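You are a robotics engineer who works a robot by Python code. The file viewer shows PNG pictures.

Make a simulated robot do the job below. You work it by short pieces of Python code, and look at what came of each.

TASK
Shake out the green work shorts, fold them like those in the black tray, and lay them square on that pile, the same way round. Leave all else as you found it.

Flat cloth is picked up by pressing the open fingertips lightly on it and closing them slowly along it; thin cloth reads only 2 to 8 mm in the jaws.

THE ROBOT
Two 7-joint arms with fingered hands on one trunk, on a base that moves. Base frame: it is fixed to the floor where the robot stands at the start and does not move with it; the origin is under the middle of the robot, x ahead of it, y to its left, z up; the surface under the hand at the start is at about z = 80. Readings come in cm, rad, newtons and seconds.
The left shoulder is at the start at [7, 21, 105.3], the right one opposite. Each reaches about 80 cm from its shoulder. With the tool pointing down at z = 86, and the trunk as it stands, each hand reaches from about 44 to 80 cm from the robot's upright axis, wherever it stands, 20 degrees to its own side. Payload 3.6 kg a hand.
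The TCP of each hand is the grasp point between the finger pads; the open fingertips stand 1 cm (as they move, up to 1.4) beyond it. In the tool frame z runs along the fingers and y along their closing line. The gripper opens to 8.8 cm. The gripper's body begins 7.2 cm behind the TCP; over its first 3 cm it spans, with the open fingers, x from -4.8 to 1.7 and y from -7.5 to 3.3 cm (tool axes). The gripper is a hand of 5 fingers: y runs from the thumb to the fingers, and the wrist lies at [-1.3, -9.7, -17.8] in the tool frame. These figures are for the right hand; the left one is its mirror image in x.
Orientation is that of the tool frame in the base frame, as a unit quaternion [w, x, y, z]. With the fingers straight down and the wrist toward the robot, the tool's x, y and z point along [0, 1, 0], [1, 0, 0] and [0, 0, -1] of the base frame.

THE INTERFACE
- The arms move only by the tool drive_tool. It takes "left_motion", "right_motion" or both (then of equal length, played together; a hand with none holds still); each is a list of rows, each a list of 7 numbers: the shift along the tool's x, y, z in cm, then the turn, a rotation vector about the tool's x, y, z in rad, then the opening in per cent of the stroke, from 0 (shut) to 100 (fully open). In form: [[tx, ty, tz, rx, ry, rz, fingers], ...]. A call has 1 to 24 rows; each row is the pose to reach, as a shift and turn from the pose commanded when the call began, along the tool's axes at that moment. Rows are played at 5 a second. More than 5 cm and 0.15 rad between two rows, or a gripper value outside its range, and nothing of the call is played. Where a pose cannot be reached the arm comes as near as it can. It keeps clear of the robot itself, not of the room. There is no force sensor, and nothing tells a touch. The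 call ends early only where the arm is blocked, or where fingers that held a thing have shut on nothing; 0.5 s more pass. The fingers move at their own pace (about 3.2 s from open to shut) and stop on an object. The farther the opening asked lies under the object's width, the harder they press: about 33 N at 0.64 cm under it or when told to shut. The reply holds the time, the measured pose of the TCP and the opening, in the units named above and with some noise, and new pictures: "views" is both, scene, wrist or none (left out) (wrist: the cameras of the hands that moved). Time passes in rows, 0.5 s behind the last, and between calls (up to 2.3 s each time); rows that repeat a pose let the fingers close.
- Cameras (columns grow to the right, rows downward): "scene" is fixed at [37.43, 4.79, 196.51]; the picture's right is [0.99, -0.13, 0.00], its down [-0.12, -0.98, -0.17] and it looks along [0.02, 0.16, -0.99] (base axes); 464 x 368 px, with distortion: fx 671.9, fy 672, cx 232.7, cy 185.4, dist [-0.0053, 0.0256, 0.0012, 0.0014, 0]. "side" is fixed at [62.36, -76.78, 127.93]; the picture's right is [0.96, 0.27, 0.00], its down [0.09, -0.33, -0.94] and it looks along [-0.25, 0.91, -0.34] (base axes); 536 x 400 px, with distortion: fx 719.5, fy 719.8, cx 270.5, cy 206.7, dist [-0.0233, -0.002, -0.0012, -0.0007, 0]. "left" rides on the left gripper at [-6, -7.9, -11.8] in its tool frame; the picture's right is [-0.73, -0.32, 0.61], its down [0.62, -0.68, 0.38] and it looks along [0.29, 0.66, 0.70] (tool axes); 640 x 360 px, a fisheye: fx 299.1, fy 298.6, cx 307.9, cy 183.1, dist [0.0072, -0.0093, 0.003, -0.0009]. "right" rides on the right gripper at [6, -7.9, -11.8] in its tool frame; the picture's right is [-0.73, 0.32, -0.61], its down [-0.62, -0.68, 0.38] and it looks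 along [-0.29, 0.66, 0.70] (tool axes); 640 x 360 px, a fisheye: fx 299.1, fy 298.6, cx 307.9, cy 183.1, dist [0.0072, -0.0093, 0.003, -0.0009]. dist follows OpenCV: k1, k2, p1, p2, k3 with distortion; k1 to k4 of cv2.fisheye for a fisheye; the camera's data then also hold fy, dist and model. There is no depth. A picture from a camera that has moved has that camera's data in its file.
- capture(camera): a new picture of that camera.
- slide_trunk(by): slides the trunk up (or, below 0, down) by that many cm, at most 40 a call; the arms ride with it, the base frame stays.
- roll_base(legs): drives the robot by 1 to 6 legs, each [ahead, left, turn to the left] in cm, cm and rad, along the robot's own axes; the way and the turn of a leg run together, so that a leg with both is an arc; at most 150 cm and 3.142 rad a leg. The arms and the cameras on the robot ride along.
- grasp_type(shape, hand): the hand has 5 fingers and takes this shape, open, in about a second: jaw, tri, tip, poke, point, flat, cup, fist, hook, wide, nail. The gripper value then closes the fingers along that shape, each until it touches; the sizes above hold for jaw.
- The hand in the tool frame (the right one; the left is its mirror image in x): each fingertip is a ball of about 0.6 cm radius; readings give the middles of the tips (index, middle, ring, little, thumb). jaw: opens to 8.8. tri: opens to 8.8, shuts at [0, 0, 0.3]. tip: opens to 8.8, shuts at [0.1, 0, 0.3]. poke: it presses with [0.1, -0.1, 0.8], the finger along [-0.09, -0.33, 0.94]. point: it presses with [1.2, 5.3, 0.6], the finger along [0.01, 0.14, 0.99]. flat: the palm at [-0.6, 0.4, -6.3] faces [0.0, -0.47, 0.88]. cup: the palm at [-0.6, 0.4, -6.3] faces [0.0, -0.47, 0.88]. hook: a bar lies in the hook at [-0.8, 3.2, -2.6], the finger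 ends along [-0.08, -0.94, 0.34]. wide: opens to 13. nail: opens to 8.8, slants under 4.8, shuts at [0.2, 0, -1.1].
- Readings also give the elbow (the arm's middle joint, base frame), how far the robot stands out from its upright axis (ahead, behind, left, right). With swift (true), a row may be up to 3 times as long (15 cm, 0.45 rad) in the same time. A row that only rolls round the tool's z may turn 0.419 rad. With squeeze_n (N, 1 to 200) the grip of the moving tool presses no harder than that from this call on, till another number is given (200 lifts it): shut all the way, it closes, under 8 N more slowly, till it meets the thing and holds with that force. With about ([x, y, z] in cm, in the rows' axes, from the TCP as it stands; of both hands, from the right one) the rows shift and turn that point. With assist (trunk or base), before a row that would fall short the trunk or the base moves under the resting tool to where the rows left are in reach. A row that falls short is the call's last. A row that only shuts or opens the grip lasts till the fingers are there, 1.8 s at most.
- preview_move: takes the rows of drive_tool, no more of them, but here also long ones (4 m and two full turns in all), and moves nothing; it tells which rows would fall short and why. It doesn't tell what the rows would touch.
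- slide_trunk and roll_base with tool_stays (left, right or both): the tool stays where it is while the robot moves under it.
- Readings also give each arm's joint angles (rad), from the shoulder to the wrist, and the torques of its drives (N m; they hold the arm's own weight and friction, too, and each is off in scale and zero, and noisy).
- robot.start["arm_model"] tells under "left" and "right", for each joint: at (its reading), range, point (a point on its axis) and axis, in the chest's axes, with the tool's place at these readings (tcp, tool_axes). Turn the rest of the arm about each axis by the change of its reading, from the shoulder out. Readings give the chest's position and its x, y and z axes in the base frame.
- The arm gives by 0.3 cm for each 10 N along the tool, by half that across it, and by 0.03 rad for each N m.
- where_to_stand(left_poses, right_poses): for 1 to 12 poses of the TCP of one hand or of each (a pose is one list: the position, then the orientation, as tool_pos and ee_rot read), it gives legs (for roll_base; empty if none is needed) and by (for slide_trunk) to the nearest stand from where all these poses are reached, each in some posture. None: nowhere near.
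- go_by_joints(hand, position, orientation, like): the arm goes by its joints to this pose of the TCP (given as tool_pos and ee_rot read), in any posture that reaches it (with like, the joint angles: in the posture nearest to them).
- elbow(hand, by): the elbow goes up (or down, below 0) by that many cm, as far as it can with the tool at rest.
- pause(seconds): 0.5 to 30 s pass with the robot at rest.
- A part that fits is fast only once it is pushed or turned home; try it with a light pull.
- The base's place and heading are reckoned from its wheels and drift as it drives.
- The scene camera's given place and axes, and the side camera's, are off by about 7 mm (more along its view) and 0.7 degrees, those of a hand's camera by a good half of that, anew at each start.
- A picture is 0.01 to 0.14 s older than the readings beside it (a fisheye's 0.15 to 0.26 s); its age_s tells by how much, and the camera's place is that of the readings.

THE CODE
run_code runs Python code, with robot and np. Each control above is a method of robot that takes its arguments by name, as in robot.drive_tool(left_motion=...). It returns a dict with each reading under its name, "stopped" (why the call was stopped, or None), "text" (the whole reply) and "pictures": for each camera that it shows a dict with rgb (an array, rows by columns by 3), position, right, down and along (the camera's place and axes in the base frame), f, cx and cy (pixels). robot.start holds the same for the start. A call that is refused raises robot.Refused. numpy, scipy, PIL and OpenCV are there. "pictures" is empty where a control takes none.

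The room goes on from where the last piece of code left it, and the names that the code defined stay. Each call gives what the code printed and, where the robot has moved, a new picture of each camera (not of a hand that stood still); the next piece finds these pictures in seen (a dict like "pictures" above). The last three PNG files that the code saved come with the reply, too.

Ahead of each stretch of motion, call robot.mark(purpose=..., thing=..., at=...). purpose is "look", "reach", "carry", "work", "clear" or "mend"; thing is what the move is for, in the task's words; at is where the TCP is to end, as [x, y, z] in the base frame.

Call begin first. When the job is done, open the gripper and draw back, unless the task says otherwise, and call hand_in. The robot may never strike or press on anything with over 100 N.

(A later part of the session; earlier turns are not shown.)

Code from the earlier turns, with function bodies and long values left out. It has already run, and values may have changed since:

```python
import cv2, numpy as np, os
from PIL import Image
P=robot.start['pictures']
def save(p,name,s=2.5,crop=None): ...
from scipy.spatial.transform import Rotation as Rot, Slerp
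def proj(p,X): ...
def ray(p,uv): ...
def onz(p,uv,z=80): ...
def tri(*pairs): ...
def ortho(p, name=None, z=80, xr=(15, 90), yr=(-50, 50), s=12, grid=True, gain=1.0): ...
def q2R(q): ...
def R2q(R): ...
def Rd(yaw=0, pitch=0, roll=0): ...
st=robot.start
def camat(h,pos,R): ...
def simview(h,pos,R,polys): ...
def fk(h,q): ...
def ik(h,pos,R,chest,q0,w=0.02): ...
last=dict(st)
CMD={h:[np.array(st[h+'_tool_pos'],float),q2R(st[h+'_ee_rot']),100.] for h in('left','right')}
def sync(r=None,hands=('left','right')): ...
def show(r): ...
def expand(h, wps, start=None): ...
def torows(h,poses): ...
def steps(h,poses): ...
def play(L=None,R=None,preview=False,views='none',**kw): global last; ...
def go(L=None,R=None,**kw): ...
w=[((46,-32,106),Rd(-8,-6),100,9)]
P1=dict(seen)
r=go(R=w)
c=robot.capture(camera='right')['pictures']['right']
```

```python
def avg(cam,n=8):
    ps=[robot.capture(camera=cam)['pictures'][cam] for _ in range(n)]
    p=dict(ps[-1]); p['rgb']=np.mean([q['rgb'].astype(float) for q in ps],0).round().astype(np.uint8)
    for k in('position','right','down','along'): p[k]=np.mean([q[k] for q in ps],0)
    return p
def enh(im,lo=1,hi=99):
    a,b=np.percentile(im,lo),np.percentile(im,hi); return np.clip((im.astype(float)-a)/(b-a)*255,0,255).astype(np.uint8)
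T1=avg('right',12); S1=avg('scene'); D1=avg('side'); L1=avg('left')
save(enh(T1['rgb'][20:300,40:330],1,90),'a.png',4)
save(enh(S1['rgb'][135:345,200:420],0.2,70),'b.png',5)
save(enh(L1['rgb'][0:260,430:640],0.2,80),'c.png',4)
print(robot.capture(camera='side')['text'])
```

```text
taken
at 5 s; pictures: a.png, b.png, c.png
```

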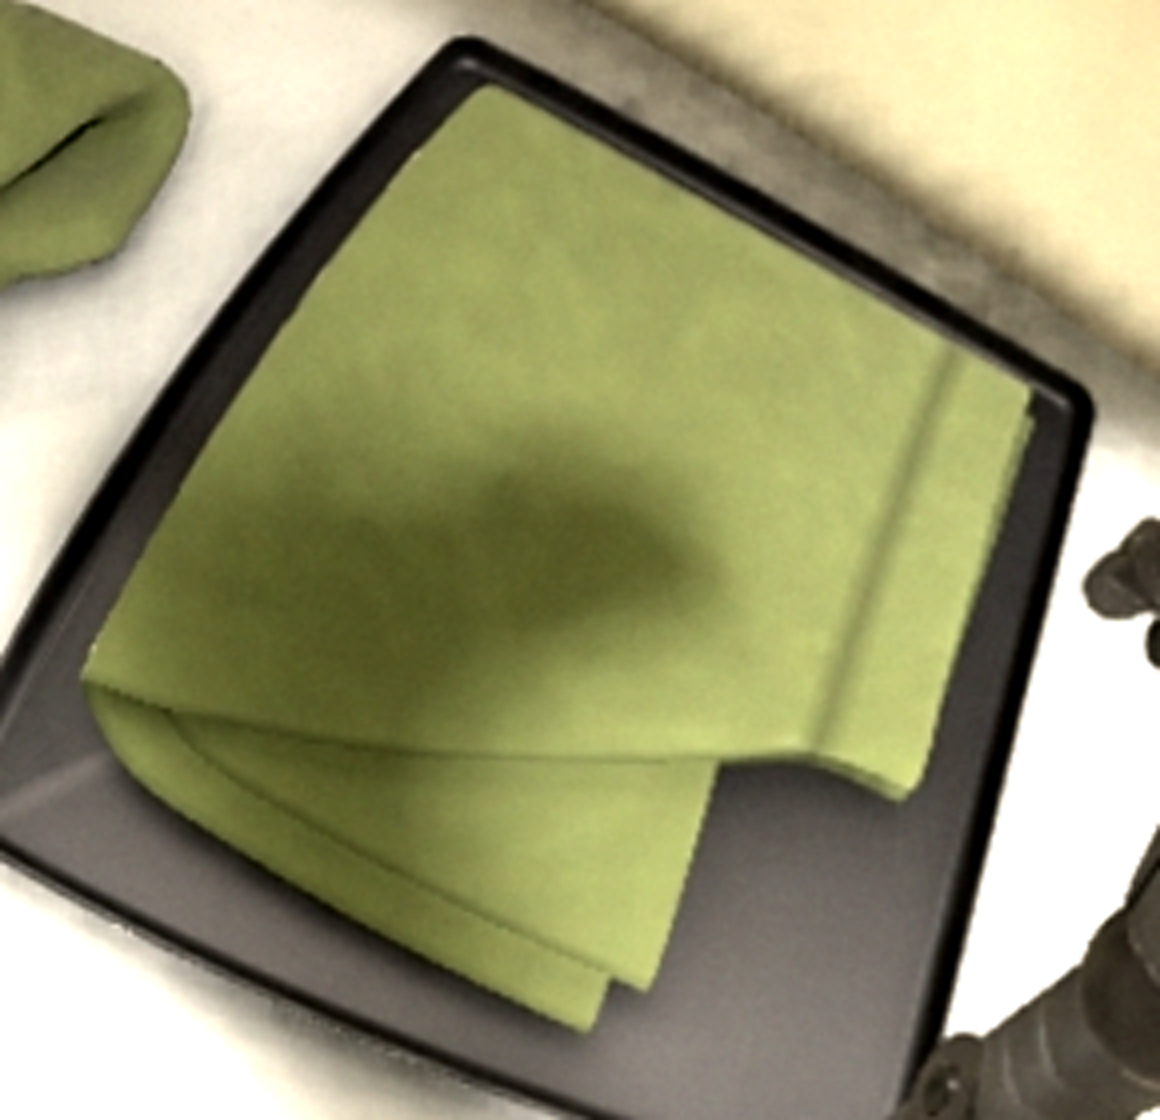

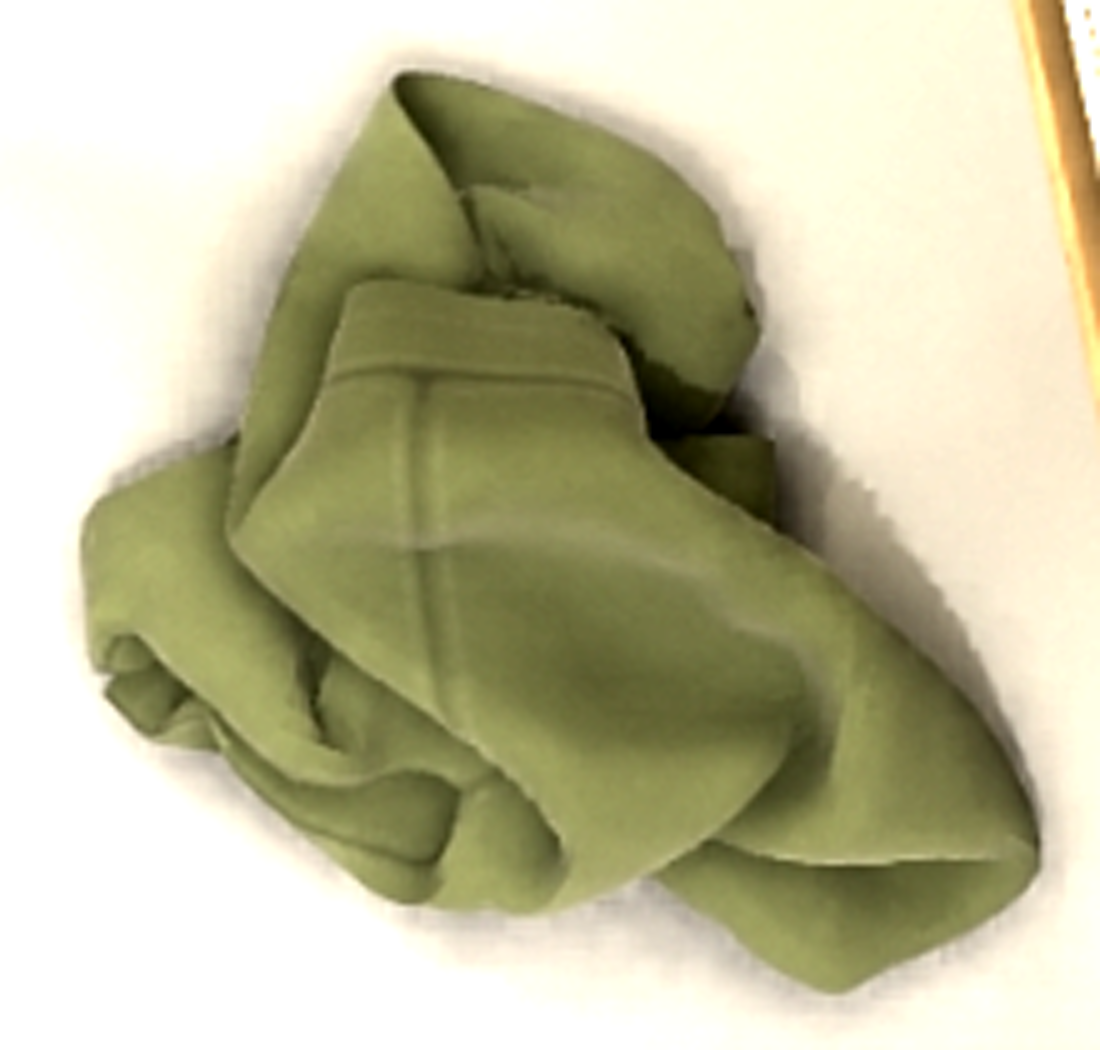

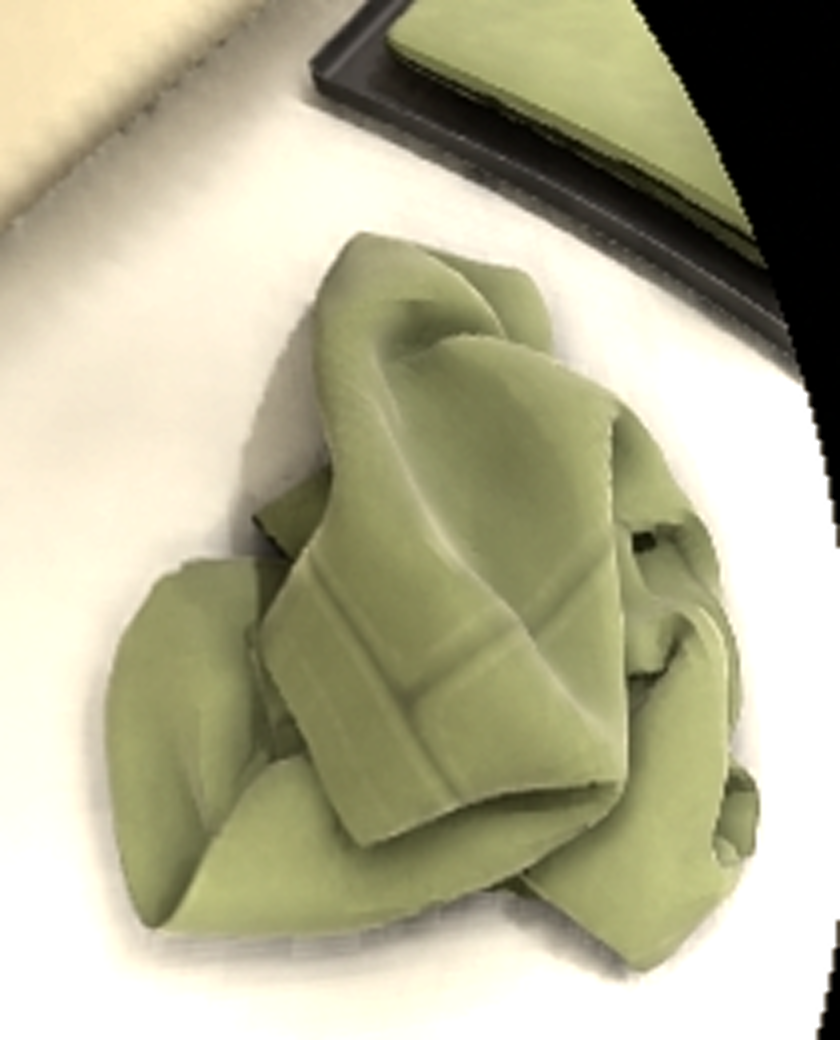

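```python
sc=lambda u,v:(200+u/5-0.4,135+v/5-0.4); lc=lambda u,v:(430+u/4-.375,v/4-.375); tc=lambda u,v:(40+u/4-.375,20+v/4-.375)
for n,a,b in [('wb near top',(355,290),(365,845)),('seam junction',(418,378),(408,705)),('wb near low',(328,380),(458,805)),('wb far low',(640,400),(308,552)),('seam crest',(425,548),(535,640)),('seam end',(455,730),(612,548)),('peak',(230,540),(620,785)),('cone tip',(398,75),(155,925)),('flap',(772,437),(253,517)),('far tip',(835,990),(525,272))]:
    print(n,tri((S1,sc(*a)),(L1,lc(*b))))
print('pile far-left',tri((T1,tc(487,87)),(L1,lc(388,38))))
print('tray far-left',tri((T1,tc(462,38)),(L1,lc(312,65))))
save(enh(P1['right']['rgb'][160:360,190:430],1,95),'a.png',5)
save(enh(D1['rgb'][230:400,200:480],1,95),'b.png',5)
save(enh(P1['right']['rgb'][100:330,0:240],1,80),'c.png',4)
```

```text
wb near top (array([45.98, 21.82, 81.35]), [0.26, 0.26])
seam junction (array([47.57, 18.15, 84.9 ]), [0.08, 0.08])
wb near low (array([44.49, 18.65, 82.85]), [0.31, 0.31])
wb far low (array([54.86, 16.5 , 84.05]), [0.21, 0.21])
seam crest (array([46.78, 12.48, 83.46]), [0.45, 0.45])
seam end (array([47.26,  6.45, 81.85]), [0.26, 0.26])
peak (array([40.64, 13.71, 83.29]), [0.11, 0.11])
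cone tip (array([48.84, 29.52, 80.3 ]), [0.01, 0.01])
flap (array([60.13, 15.2 , 79.02]), [0.12, 0.12])
far tip (array([59.25, -3.76, 79.45]), [0.08, 0.08])
pile far-left (array([ 72.27, -10.48,  82.67]), [0.15, 0.15])
tray far-left (array([75.3 , -7.24, 81.28]), [0.02, 0.02])
at 5 s; pictures: a.png, b.png, c.png
```

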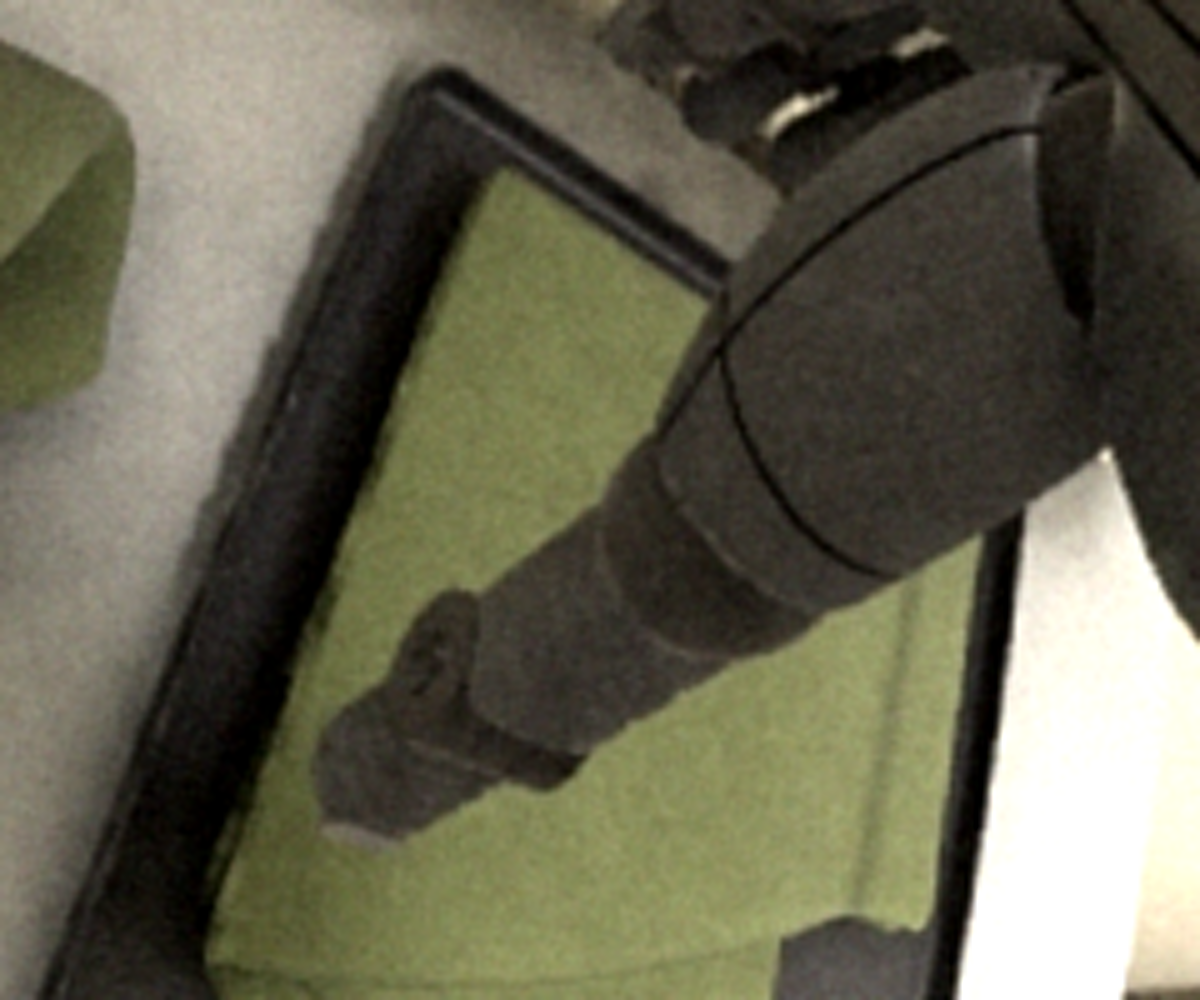

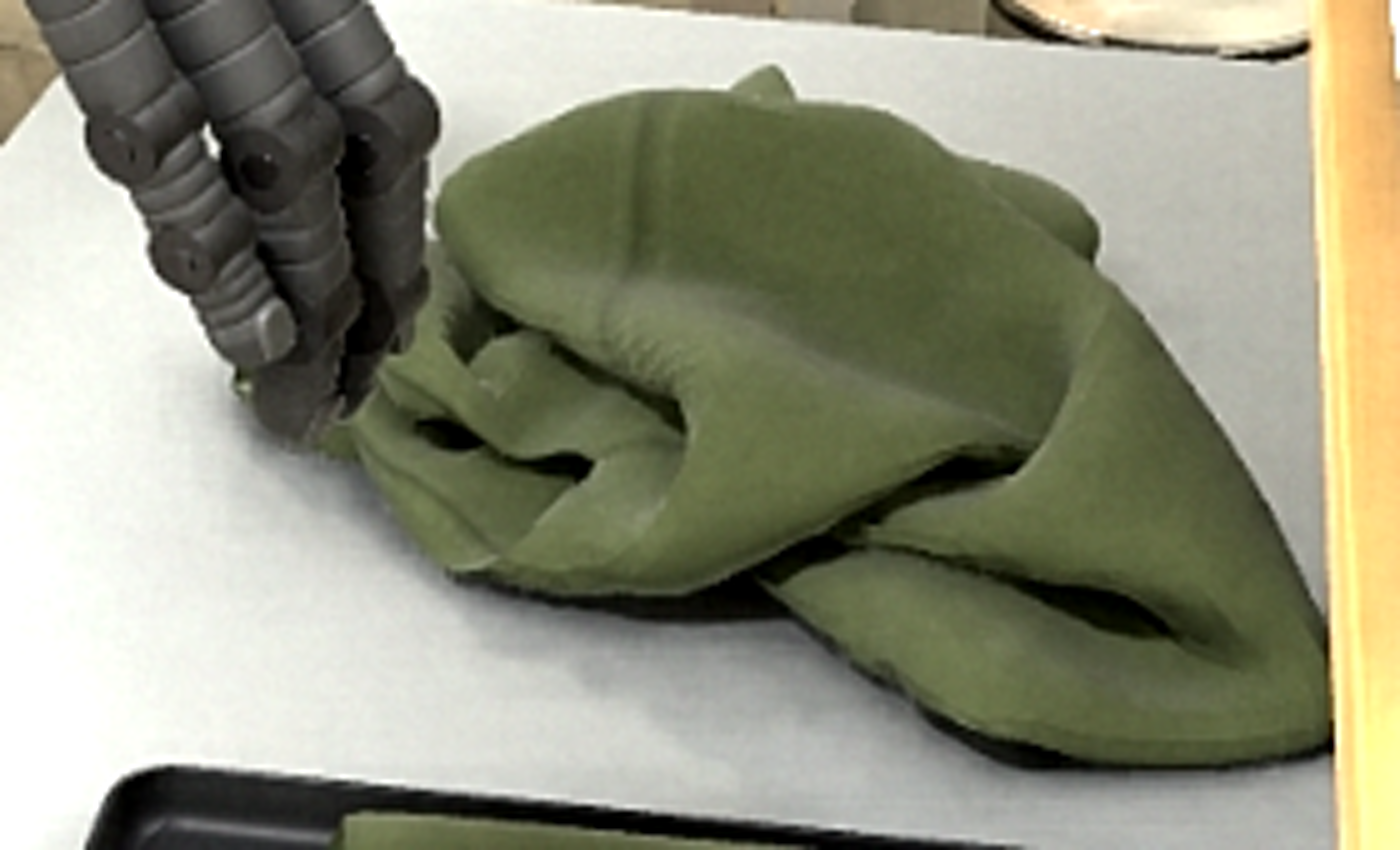

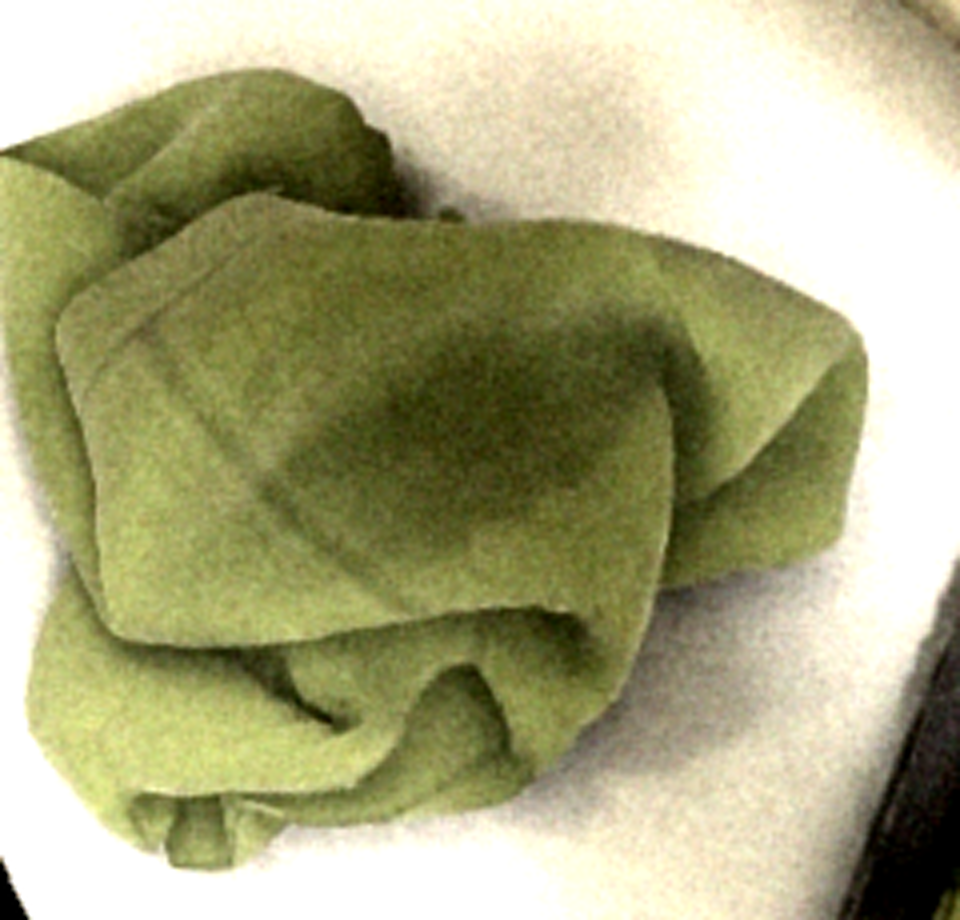

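```python
save(L1['rgb'][0:180,180:400],'a.png',5)
print('shelf corner',tri((S1,(379,9.5)),(L1,(237,121))),tri((D1,(457,60)),(L1,(237,121))),tri((D1,(457,60)),(L1,(231,112))))
# table corner far-left, two views of the same hand camera
print('far-left corner',tri((P['left'],(281,123)),(P1['left'],(323,158))),tri((P1['right'],(106,8)),(P1['left'],(323,158))))
print('cone tip',tri((P['left'],(449,198)),(L1,lc(155,925))))
im=np.hstack([ortho(S1,None,z=80,xr=(30,72),yr=(-8,34),s=16,gain=1.6),ortho(L1,None,z=80,xr=(30,72),yr=(-8,34),s=16,gain=1.6)])
Image.fromarray(im).save('b.png')
im=np.hstack([ortho(P['left'],None,z=80,xr=(30,72),yr=(-8,34),s=16,gain=1.6),ortho(P1['right'],None,z=80,xr=(30,72),yr=(-8,34),s=16,gain=1.6)])
Image.fromarray(im).save('c.png')
```

```text
shelf corner (array([ 61.99,  40.8 , 110.45]), [0.06, 0.06]) (array([ 60.  ,  40.11, 111.49]), [0.03, 0.03]) (array([ 60.2 ,  39.77, 111.99]), [0.52, 0.52])
far-left corner (array([80.02, 43.51, 80.  ]), [0.2, 0.2]) (array([83.73, 44.77, 76.4 ]), [0.11, 0.11])
cone tip (array([48.85, 29.53, 80.22]), [0.02, 0.02])
at 5 s; pictures: a.png, b.png, c.png
```

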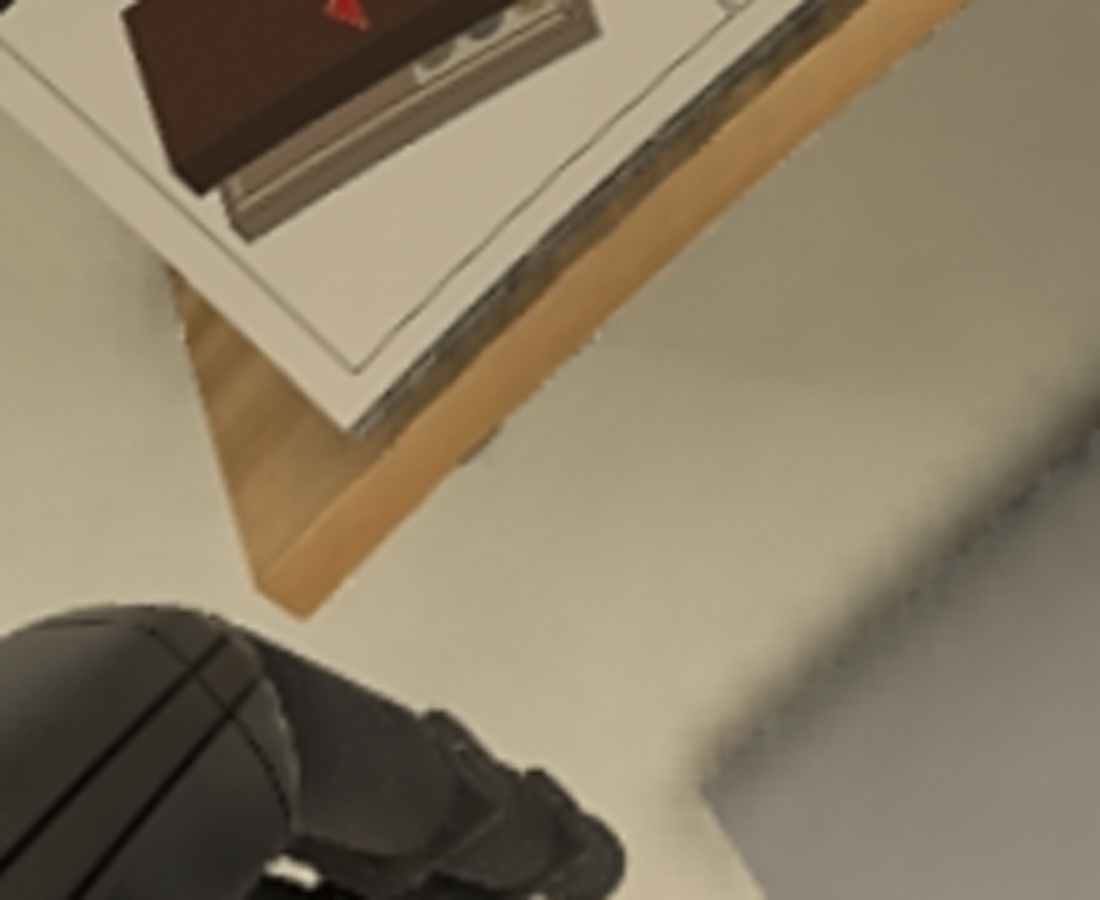

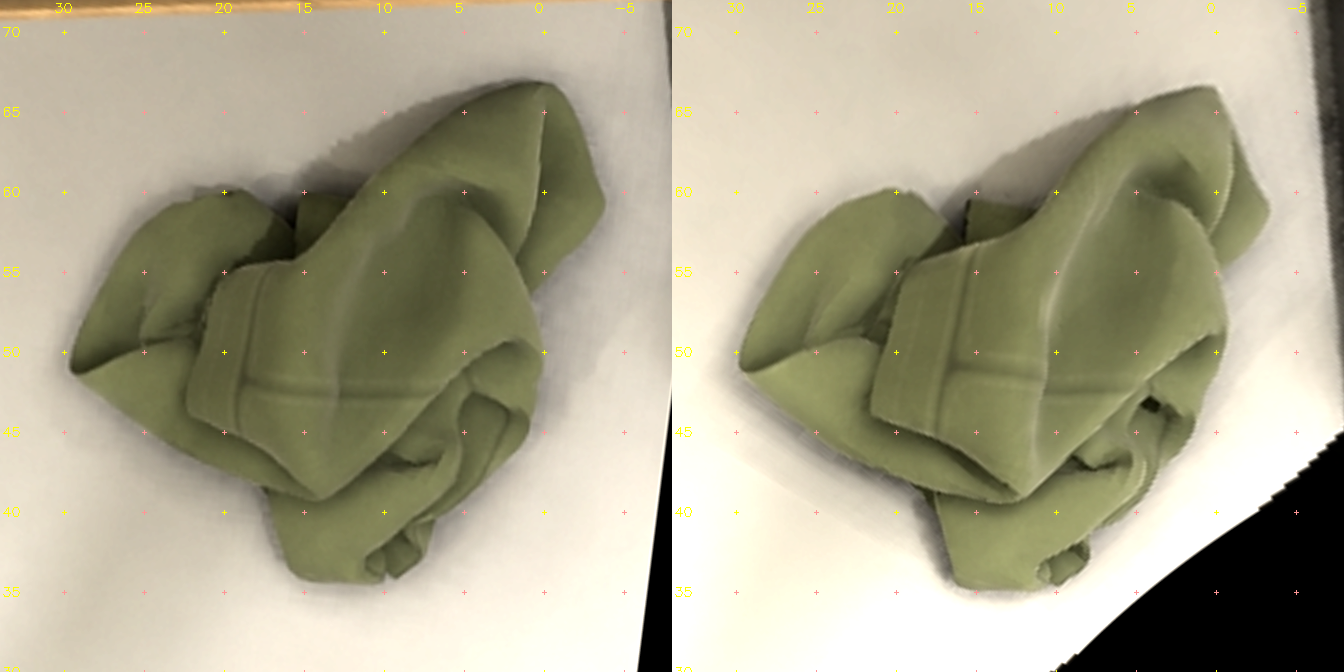

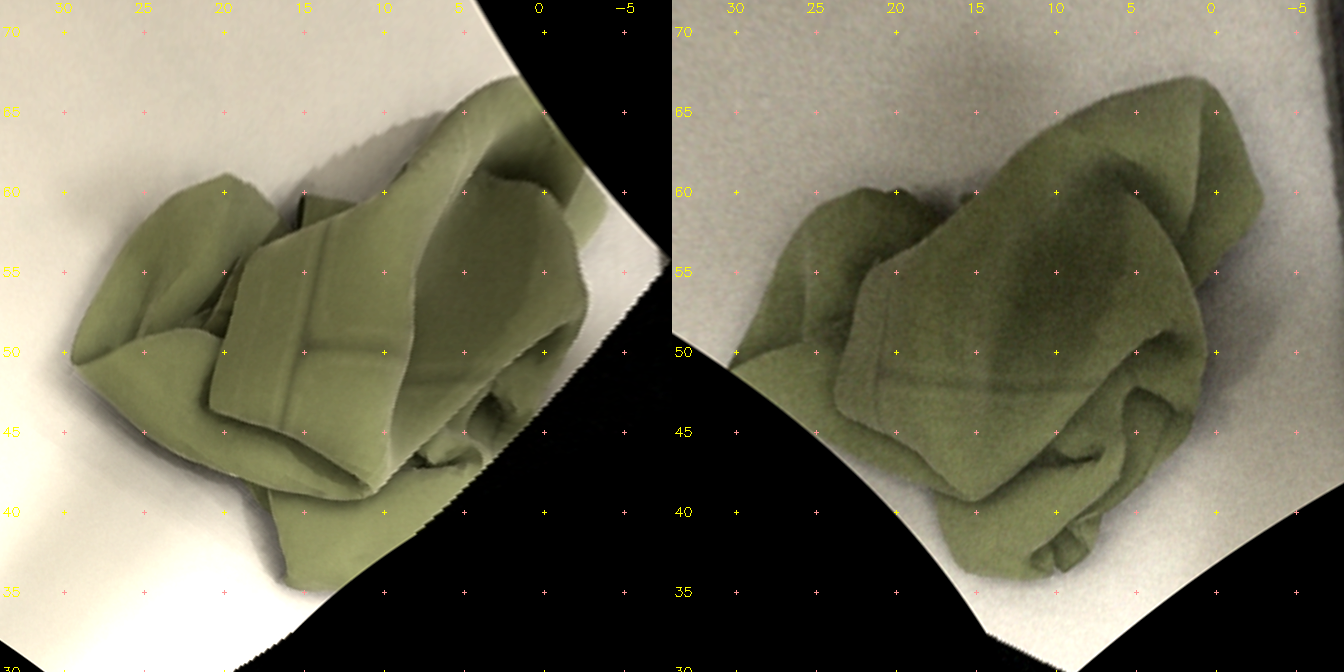

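```python
def spheres(h,pos,R,q=None,chest=None):
    m=1 if h=='right' else -1
    loc=[([-1.3,-9.7,-17.8],5.5),([-1.3,-7,-14.3],4.2),([-1.3,-3.5,-10],4.0),([0,0.5,-7],2.5),([-3,0.5,-7],2.5),([0,4,-3.5],1.5),([-3.5,4,-4],1.5),([6,-7.9,-11.8],2.0),([0.5,4.9,0.2],.6),([-2.3,5,0],.6),([0,-5,0.1],.6)]
    S_=[(np.array(pos)+R@(np.array(p)*[m,1,1]),r) for p,r in loc]
    if q is not None:
        pts=fk(h,q)[2]+chest
        for a in (0.25,0.5,0.75): S_.append((pts[3]*(1-a)+pts[5]*a,5.0))
        S_.append((pts[3],6.5))
    return S_
def shelfd(S_):
    d=[]
    for c,r in S_:
        dx=max(0,60.2+0.03*(40-c[1])-c[0]); dz=max(0,109.0-c[2]); dy=max(0,c[1]-41.5)
        d.append(np.sqrt(dx*dx+dy*dy+dz*dz)-r)
    return min(d)
def check(L=None,R=None):
    ch=np.array(last['chest position']); SS={}
    for h,ps in(('left',L),('right',R)):
        q=np.array(last[h+'_joint angles']); out=[]; SS[h]=[]
        for p,Rr,g in (ps or [CMD[h]]):
            q,e=ik(h,p,Rr,ch,q,w=0.05); s=spheres(h,p,Rr,q,ch); SS[h].append(s)
            out.append((shelfd(s),min(c[2]-r for c,r in s[:8])-80,e))
        if ps: o=np.array(out); print(h,'shelf',o[:,0].round(1).tolist(),'body over table %.1f'%o[:,1].min(),'ikerr %.2f'%o[:,2].max())
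    n=max(len(v) for v in SS.values())
    print('arm-arm',[round(float(min(np.linalg.norm(c-d)-r-s for c,r in SS['left'][min(i,len(SS['left'])-1)] for d,s in SS['right'][min(i,len(SS['right'])-1)])),1) for i in range(n)])
def pv(L=None,R=None):
    l=expand('left',L) if L else None; r=expand('right',R) if R else None
    check(l,r); play(l,r,preview=True)
def Rl(yaw,lean=0,pitch=0):
    # as Rd, then the whole hand leans back toward the robot by lean (fingers swing toward +x)
    return Rot.from_euler('y',-lean,degrees=True).as_matrix()@Rd(yaw,pitch)
flap=[[59.7,15.2,80.3],[59.7,11.2,80.3],[55.7,15.2,80.3]]; wb=[[46,22,83],[55,20,84],[55,16.5,85],[45,18.5,84]]
c_=[((58,19,90),Rl(-75,20)),((59,17,88),Rl(-90,25)),((59,20,90),Rl(-90,15,10)),((58,21,90),Rl(-60,15,10))]
ims=[simview('left',p,R,[flap,wb]) for p,R in c_]
Image.fromarray(np.vstack([np.hstack(ims[:2]),np.hstack(ims[2:])])).save('a.png')
for p,R in c_: print(camat('left',p,R)['position'].round(1), shelfd(spheres('left',p,R)))
```

```text
[46.6 25.  98.3] 4.671572653375797
[48.6 24.8 96.1] 3.5413245326757536
[50.5 29.7 98.3] -0.07073977503015794
[45.6 26.4 97.2] 7.094187941165032
at 5 s; pictures: a.png
```

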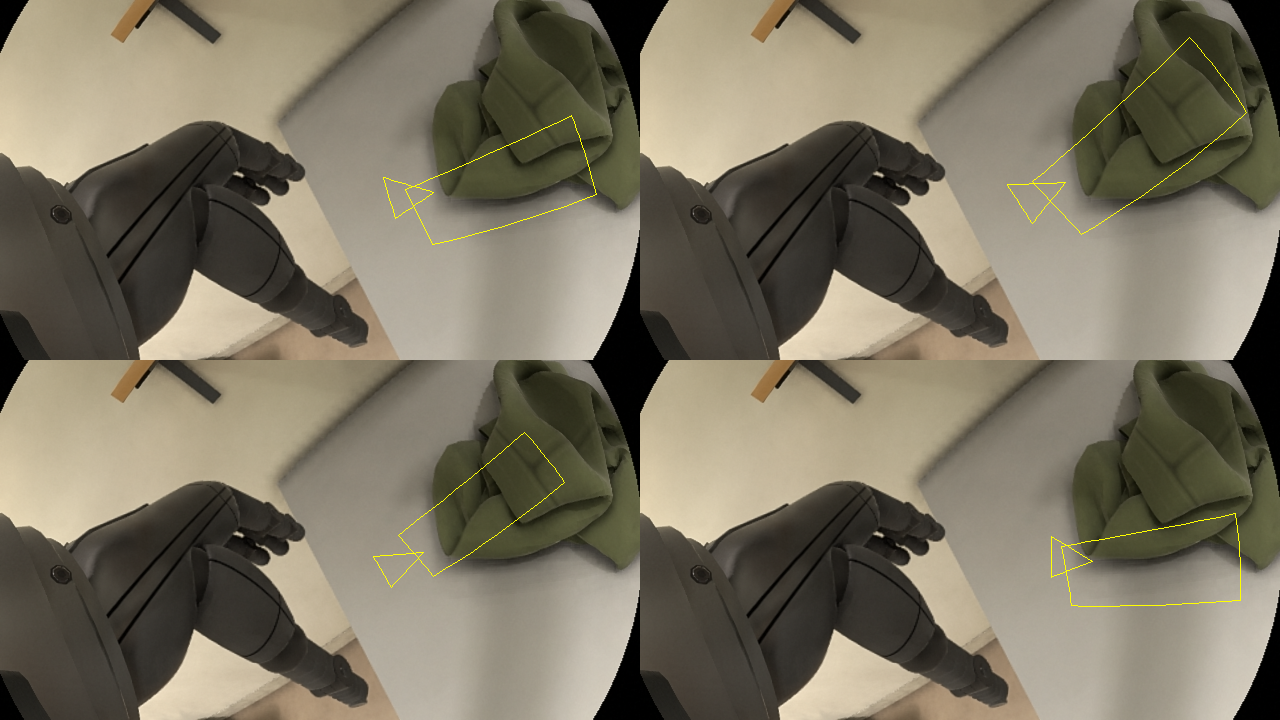

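```python
w=[((52,22,97),Rd(-8),85,6),((53.5,19,90),Rd(-10),75,3)]
pv(L=w)
robot.mark(purpose='reach',thing='green work shorts (waistband)',at=[53.8,18.5,83.5])
r=go(L=w)
L2=avg('left',6)
save(enh(L2['rgb'],1,97),'a.png',2.2)
```

```text
left shelf [9.9, 8.4, 7.0, 6.1, 6.3, 6.7, 7.8, 8.9, 9.8] body over table 12.0 ikerr 0.00
arm-arm [50.0, 47.5, 45.2, 43.1, 41.2, 39.5, 39.3, 39.2, 39.2]
{'left': (9, (np.float64(3.88), 0.023))}
every row is in reach
left fingertips at the last pose, as now bent (base frame): [[58.1, 17.6, 90.0], [58.5, 19.0, 89.9], [58.7, 20.4, 90.2], [58.7, 21.7, 91.8], [48.5, 19.8, 90.0]]
t 7.4 stopped: None
left [53.41, 18.99, 90.12] cmd [53.5 19.  90. ] angerr 0.007 w 6.95 q [-1.154, 2.438, 0.628, 1.946, 0.74, -0.625, 1.59] elb [30.4, 39.6, 127.0] tq [11.94, 2.3, 4.52, -1.41, -0.23, 0.15, -0.07]
right [45.89, -32.18, 105.98] cmd [ 46. -32. 106.] angerr 0.007 w 8.77 q [2.36, 1.347, -2.244, 2.168, 1.316, -1.236, 0.981] elb [14.6, -50.4, 124.3] tq [7.4, -5.79, 6.93, -1.41, -0.06, 0.49, 0.03]
chest [0.26, -0.04, 119.2] base [-0.02, 0.01, -0.001]
at 7 s; pictures: scene, left, side, a.png
```

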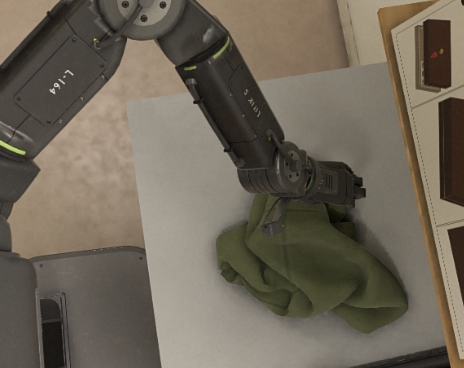

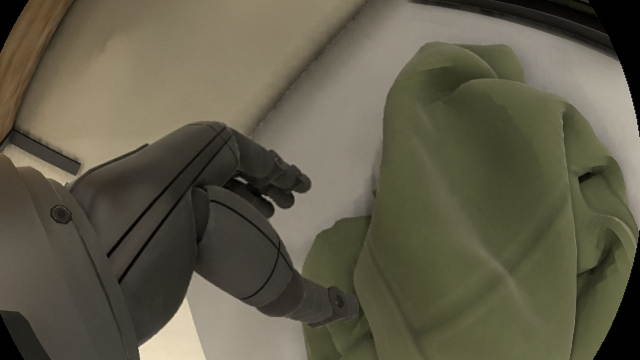

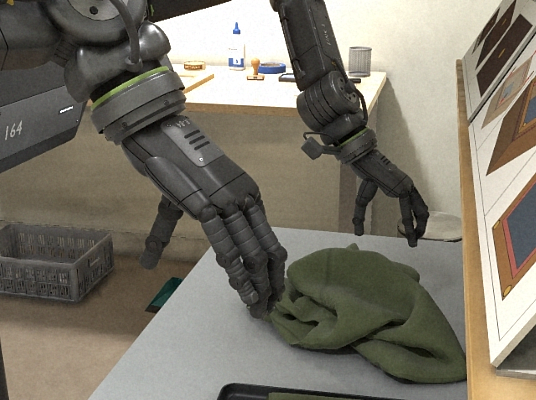

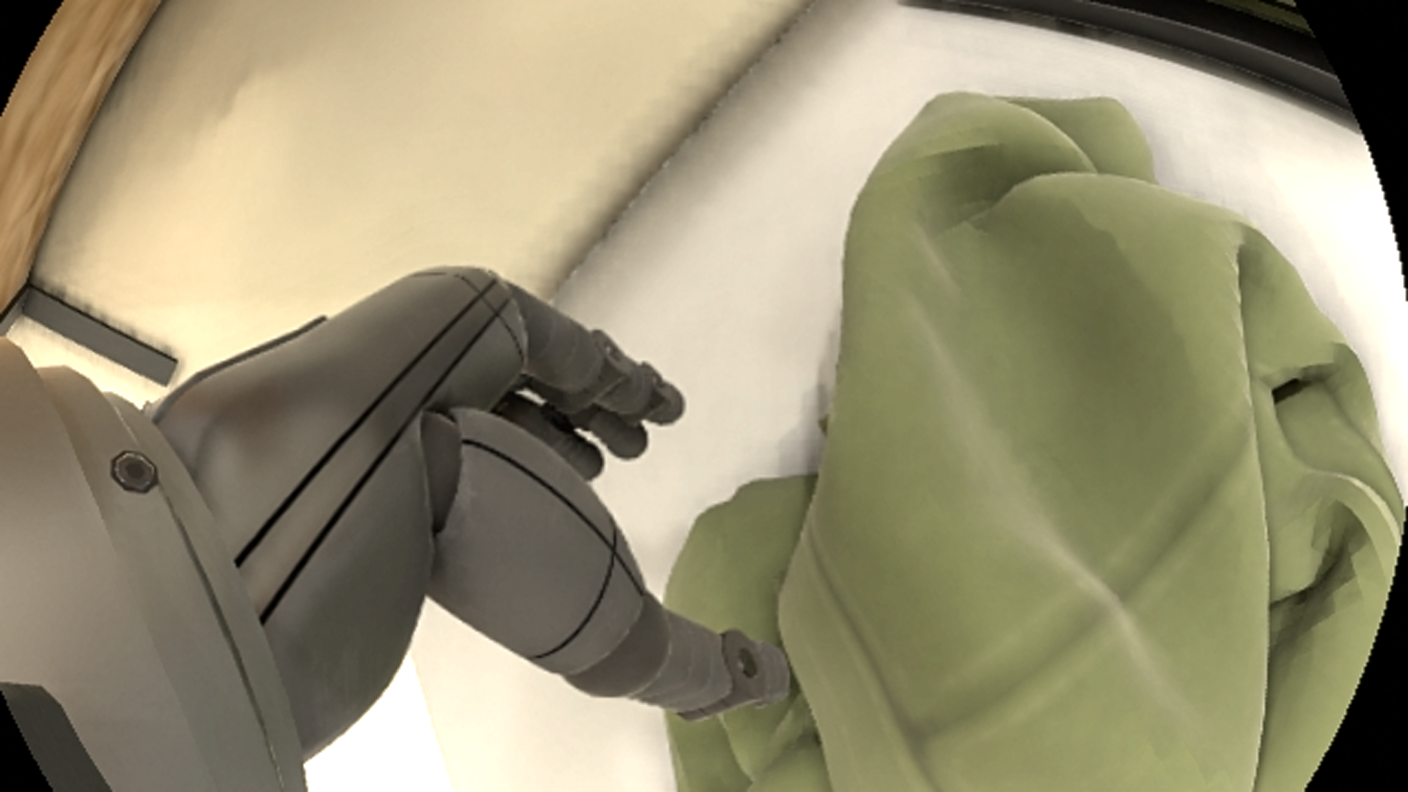

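```python
l2=lambda u,v:(u/2.2-.27,v/2.2-.27)
print('junction',tri((L2,l2(918,745)),(L1,lc(408,705)),(S1,sc(418,378))),tri((L2,l2(918,745)),(L1,lc(408,705))))
print('far low',tri((L2,l2(806,537)),(L1,lc(308,552)),(S1,sc(640,400))))
print('far top',tri((L2,l2(780,605)),(L1,lc(262,640)),(S1,sc(612,335))))
print('cone far',tri((L2,l2(745,483)),(L1,lc(185,563)),(S1,sc(758,335))))
print('crest',tri((L2,l2(1105,598)),(L1,lc(535,640))))
print('flap',tri((L2,l2(820,422)),(L1,lc(253,517)),(P['left'],(479,68))))
```

```text
junction (array([47.2 , 18.47, 86.24]), [0.44, 0.12, 0.54]) (array([46.92, 18.71, 86.74]), [0.02, 0.02])
far low (array([54.22, 17.12, 85.34]), [1.01, 0.3, 0.89])
far top (array([54.07, 19.83, 83.01]), [0.82, 0.29, 0.93])
cone far (array([59.86, 19.17, 80.71]), [0.43, 0.22, 0.47])
crest (array([46.24, 13.26, 85.2 ]), [0.37, 0.37])
flap (array([58.85, 15.73, 81.33]), [0.12, 0.19, 0.13])
at 7 s; pictures: none, as the robot has not moved
```

```python
r=go(L=[((53.5,18.4,83.2),None,72,4),(None,None,0,8),(None,None,0,3)])
print(r['left_fingertips'])
save(enh(avg('left',3)['rgb'],1,97),'a.png',2.2)
```

```text
t 9.0 stopped: None
left [53.33, 18.79, 87.45] cmd [53.5 18.4 83.2] angerr 0.007 w 6.29 q [-1.157, 2.553, 0.503, 1.911, 0.574, -0.555, 1.843] elb [32.1, 36.9, 127.5] tq [12.33, 1.16, 4.03, -1.07, -0.26, -0.11, -0.02]
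right [45.93, -32.2, 105.95] cmd [ 46. -32. 106.] angerr 0.007 w 8.77 q [2.36, 1.347, -2.244, 2.168, 1.316, -1.234, 0.981] elb [14.6, -50.4, 124.3] tq [7.27, -5.31, 7.02, -1.54, -0.09, 0.38, 0.02]
chest [0.3, -0.07, 119.22] base [-0.02, 0.01, -0.001]
[[-0.43, 3.76, 0.28], [0.87, 3.81, 0.35], [2.36, 3.86, 0.03], [3.59, 3.98, -1.24], [-0.02, -3.92, 0.33]]
at 9 s; pictures: scene, left, side, a.png
```

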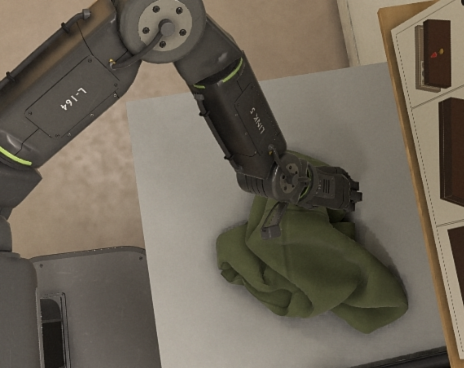

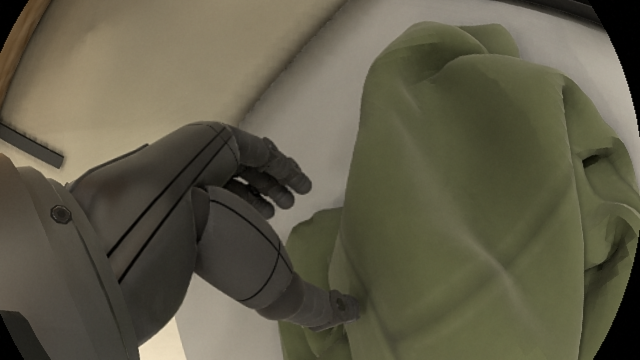

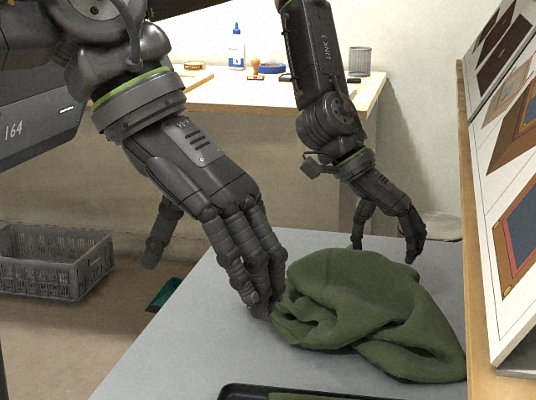

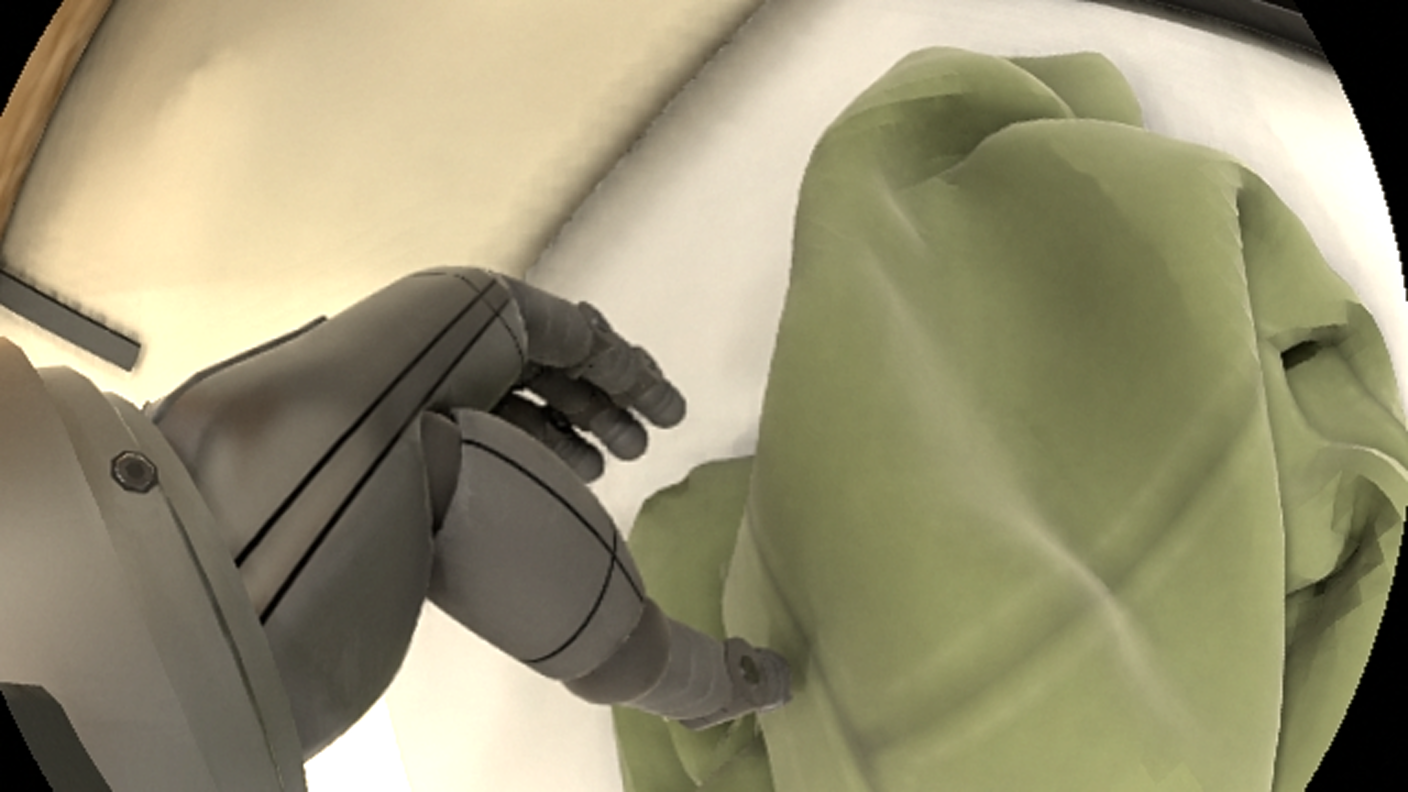

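```python
print(r['text'][:1500])
sync(hands=('left',)); CMD['left'][1]=Rd(-10); CMD['left'][2]=72
ch=np.array(last['chest position']); qn=np.array(last['left_joint angles'])
def jpath(h,qa,qb):
    for a in np.linspace(0,1,9):
        q=qa+(qb-qa)*a; p,R,pts,_=fk(h,q); print('   ',(p+ch).round(1),'shelf %.1f'%shelfd(spheres(h,p+ch,R,q,ch)),'elb',(pts[3]+ch).round(0))
for qf in ([qn[0]+np.pi,np.pi-qn[1],qn[2]-np.pi,*qn[3:]],[1.2,0.8,-1.4,1.9,1.0,-0.9,1.2],[0.8,0.8,-1.0,1.9,1.0,-0.9,1.0],[1.2,0.8,-1.4,1.9,-1.0,-0.9,-1.2]):
    q,e=ik('left',(53.5,19,92),Rd(-10),ch,np.array(qf),w=0.05); print(q.round(2),round(e,3),(fk('left',q)[2][3]+ch).round(1))
```

```text
time_s: 9.0
left_tool_pos: [53.33, 18.79, 87.45]
left_ee_rot: [-0.002, 0.765, 0.643, 0.003]
left_grip_width: 6.29
left_shape: jaw
left_fingertips: [[-0.43, 3.76, 0.28], [0.87, 3.81, 0.35], [2.36, 3.86, 0.03], [3.59, 3.98, -1.24], [-0.02, -3.92, 0.33]]
left_joint angles: [-1.157, 2.553, 0.503, 1.911, 0.574, -0.555, 1.843]
left_joint torques: [12.33, 1.16, 4.03, -1.07, -0.26, -0.11, -0.02]
left_elbow: [32.1, 36.9, 127.5]
left hand out of reach, approached as far as the arm can: row 2 (row 2: joint 1, 2 at its end (1 is at the shoulder); short by 0.8 cm and 0.0 rad)
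right_tool_pos: [45.93, -32.2, 105.95]
right_ee_rot: [-0.04, 0.754, 0.655, -0.031]
right_grip_width: 8.77
right_shape: jaw
right_fingertips: [[0.48, 4.9, 0.21], [-0.89, 5.01, 0.24], [-2.27, 4.95, 0.03], [-3.59, 4.84, -1.56], [-0.01, -5.0, 0.08]]
right_joint angles: [2.36, 1.347, -2.244, 2.168, 1.316, -1.234, 0.981]
right_joint torques: [7.27, -5.31, 7.02, -1.54, -0.09, 0.38, 0.02]
right_elbow: [14.6, -50.4, 124.3]
left joints allow a turn about the tool's z of: [0.873, 0.0]
trunk travel left (down, up): [-72.8, 21.2]
robot x, y, heading: [-0.02, 0.01, -0.001]
stands out: [60.0, 27.0, 44.0, 58.0]
chest position: [0.3, -0.07, 119.22]
chest axes: [[1.0, 0.0, -0.0025], [0.0, 1.0, 0.0005], [0.0025, -0.0005, 1.0]]
[ 2.05  0.7  -2.55  1.95  0.81 -0.59  1.56] 0.0 [ 29.9  39.2 128.6]
[ 1.26  0.97 -1.5   1.95  0.81 -1.05  0.98] 0.0 [ 25.9  44.5 113.5]
[ 0.94  0.92 -1.1   1.95  0.75 -1.2   0.82] 0.0 [ 24.6  43.6 108.2]
[ 1.63  0.93 -1.96  1.95 -2.29  0.88 -1.97] 0.001 [ 27.5  43.9 119.5]
at 9 s; pictures: none, as the robot has not moved
```

```python
qb,e=ik('left',(52,20,93),Rd(-10),ch,np.array([1.26,0.97,-1.5,1.95,0.81,-1.05,0.98]),w=0.05)
print(qb.round(2)); jpath('left',qn,qb)
for pa in [(48,24,97),(44,30,104)]:
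    qa,e=ik('left',pa,Rd(-10),ch,np.array([-1.0,2.1,0.65,2.05,1.0,-0.9,1.2]),w=0.05); print(pa,qa.round(2)); jpath('left',qa,qb)
```

```text
[ 1.27  1.03 -1.49  2.02  0.83 -1.07  0.98]
    [53.3 18.7 87.8] shelf 11.6 elb [ 32.  37. 128.]
    [55.4 34.2 94.8] shelf 6.3 elb [ 26.  42. 132.]
    [52.3 45.7 98.9] shelf 6.7 elb [ 19.  46. 133.]
    [47.7 51.8 98.6] shelf 13.2 elb [ 13.  49. 130.]
    [44.9 52.  95.1] shelf 16.7 elb [  9.  51. 125.]
    [45.3 46.9 91.1] shelf 16.5 elb [  9.  52. 119.]
    [47.8 38.4 89.2] shelf 15.1 elb [ 13.  51. 115.]
    [50.4 28.6 90.2] shelf 12.2 elb [ 18.  49. 113.]
    [52. 20. 93.] shelf 9.3 elb [ 25.  46. 114.]
(48, 24, 97) [-0.97  2.04  0.7   2.19  0.95 -0.79  1.18]
    [48. 24. 97.] shelf 9.8 elb [ 21.  47. 126.]
    [48.  32.2 98.1] shelf 9.2 elb [ 16.  49. 127.]
    [46.8 37.7 97.9] shelf 10.6 elb [ 12.  51. 125.]
    [45.8 39.8 96.2] shelf 12.5 elb [ 10.  51. 121.]
    [45.8 38.6 94. ] shelf 13.8 elb [ 10.  51. 118.]
    [46.9 34.9 92.1] shelf 13.9 elb [ 12.  51. 114.]
    [48.7 29.6 91.3] shelf 13.1 elb [ 15.  50. 112.]
    [50.4 24.2 91.7] shelf 11.3 elb [ 20.  48. 112.]
    [52. 20. 93.] shelf 9.3 elb [ 25.  46. 114.]
(44, 30, 104) [-0.75  1.66  0.81  2.28  1.26 -1.05  0.71]
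    [ 44.  30. 104.] shelf 10.4 elb [ 12.  51. 121.]
    [ 44.1  32.9 102.4] shelf 10.8 elb [ 10.  51. 120.]
    [ 44.4  34.1 100.4] shelf 11.4 elb [  9.  51. 117.]
    [45.1 33.6 98.1] shelf 12.0 elb [ 10.  51. 115.]
    [46.2 31.4 96. ] shelf 12.4 elb [ 12.  51. 112.]
    [47.6 28.2 94.5] shelf 11.9 elb [ 14.  50. 111.]
    [49.1 24.7 93.5] shelf 11.3 elb [ 18.  48. 111.]
    [50.5 21.7 93. ] shelf 10.6 elb [ 21.  47. 112.]
    [52. 20. 93.] shelf 9.3 elb [ 25.  46. 114.]
at 9 s; pictures: none, as the robot has not moved
```

```python
robot.mark(purpose='mend',thing='left arm posture (shoulder joints at their ends), to reach the green work shorts',at=[52,20,93])
r=go(L=[((52,20,92),None,72,2),((47,25,98),None,72,3)])
try:
    r=robot.go_by_joints(hand='left',position=[52,20,93],orientation=R2q(Rd(-10)),like=[float(x) for x in qb]); last.update(r)
    CMD['left'][0]=np.array([52,20,93.]); show(r)
except robot.Refused as e: print(e)
```

```text
t 10.5 stopped: None
left [47.03, 24.96, 98.03] cmd [47. 25. 98.] angerr 0.009 w 6.24 q [-0.62, 2.279, 0.251, 2.241, 0.864, -0.539, 1.464] elb [21.2, 43.8, 134.3] tq [9.23, 5.41, 3.97, -1.84, -0.28, 0.15, 0.0]
right [45.94, -32.16, 105.96] cmd [ 46. -32. 106.] angerr 0.007 w 8.77 q [2.358, 1.344, -2.244, 2.164, 1.316, -1.232, 0.981] elb [14.7, -50.4, 124.4] tq [6.89, -5.93, 6.86, -1.15, -0.16, 0.41, 0.07]
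chest [0.23, -0.03, 119.2] base [-0.02, 0.01, -0.001]
t 13.5 stopped: None
left [52.03, 19.96, 92.97] cmd [52. 20. 93.] angerr 0.003 w 6.24 q [1.232, 1.028, -1.442, 2.032, 0.82, -1.091, 0.97] elb [24.4, 45.8, 113.5] tq [9.95, 2.53, 6.09, 0.74, -0.31, 0.36, -0.05]
right [45.93, -32.18, 105.97] cmd [ 46. -32. 106.] angerr 0.007 w 8.77 q [2.36, 1.347, -2.246, 2.166, 1.314, -1.234, 0.981] elb [14.7, -50.4, 124.4] tq [7.19, -5.33, 6.81, -1.46, -0.08, 0.37, 0.06]
chest [0.28, -0.04, 119.23] base [-0.02, 0.01, -0.001]
at 14 s; pictures: scene, left, side
```

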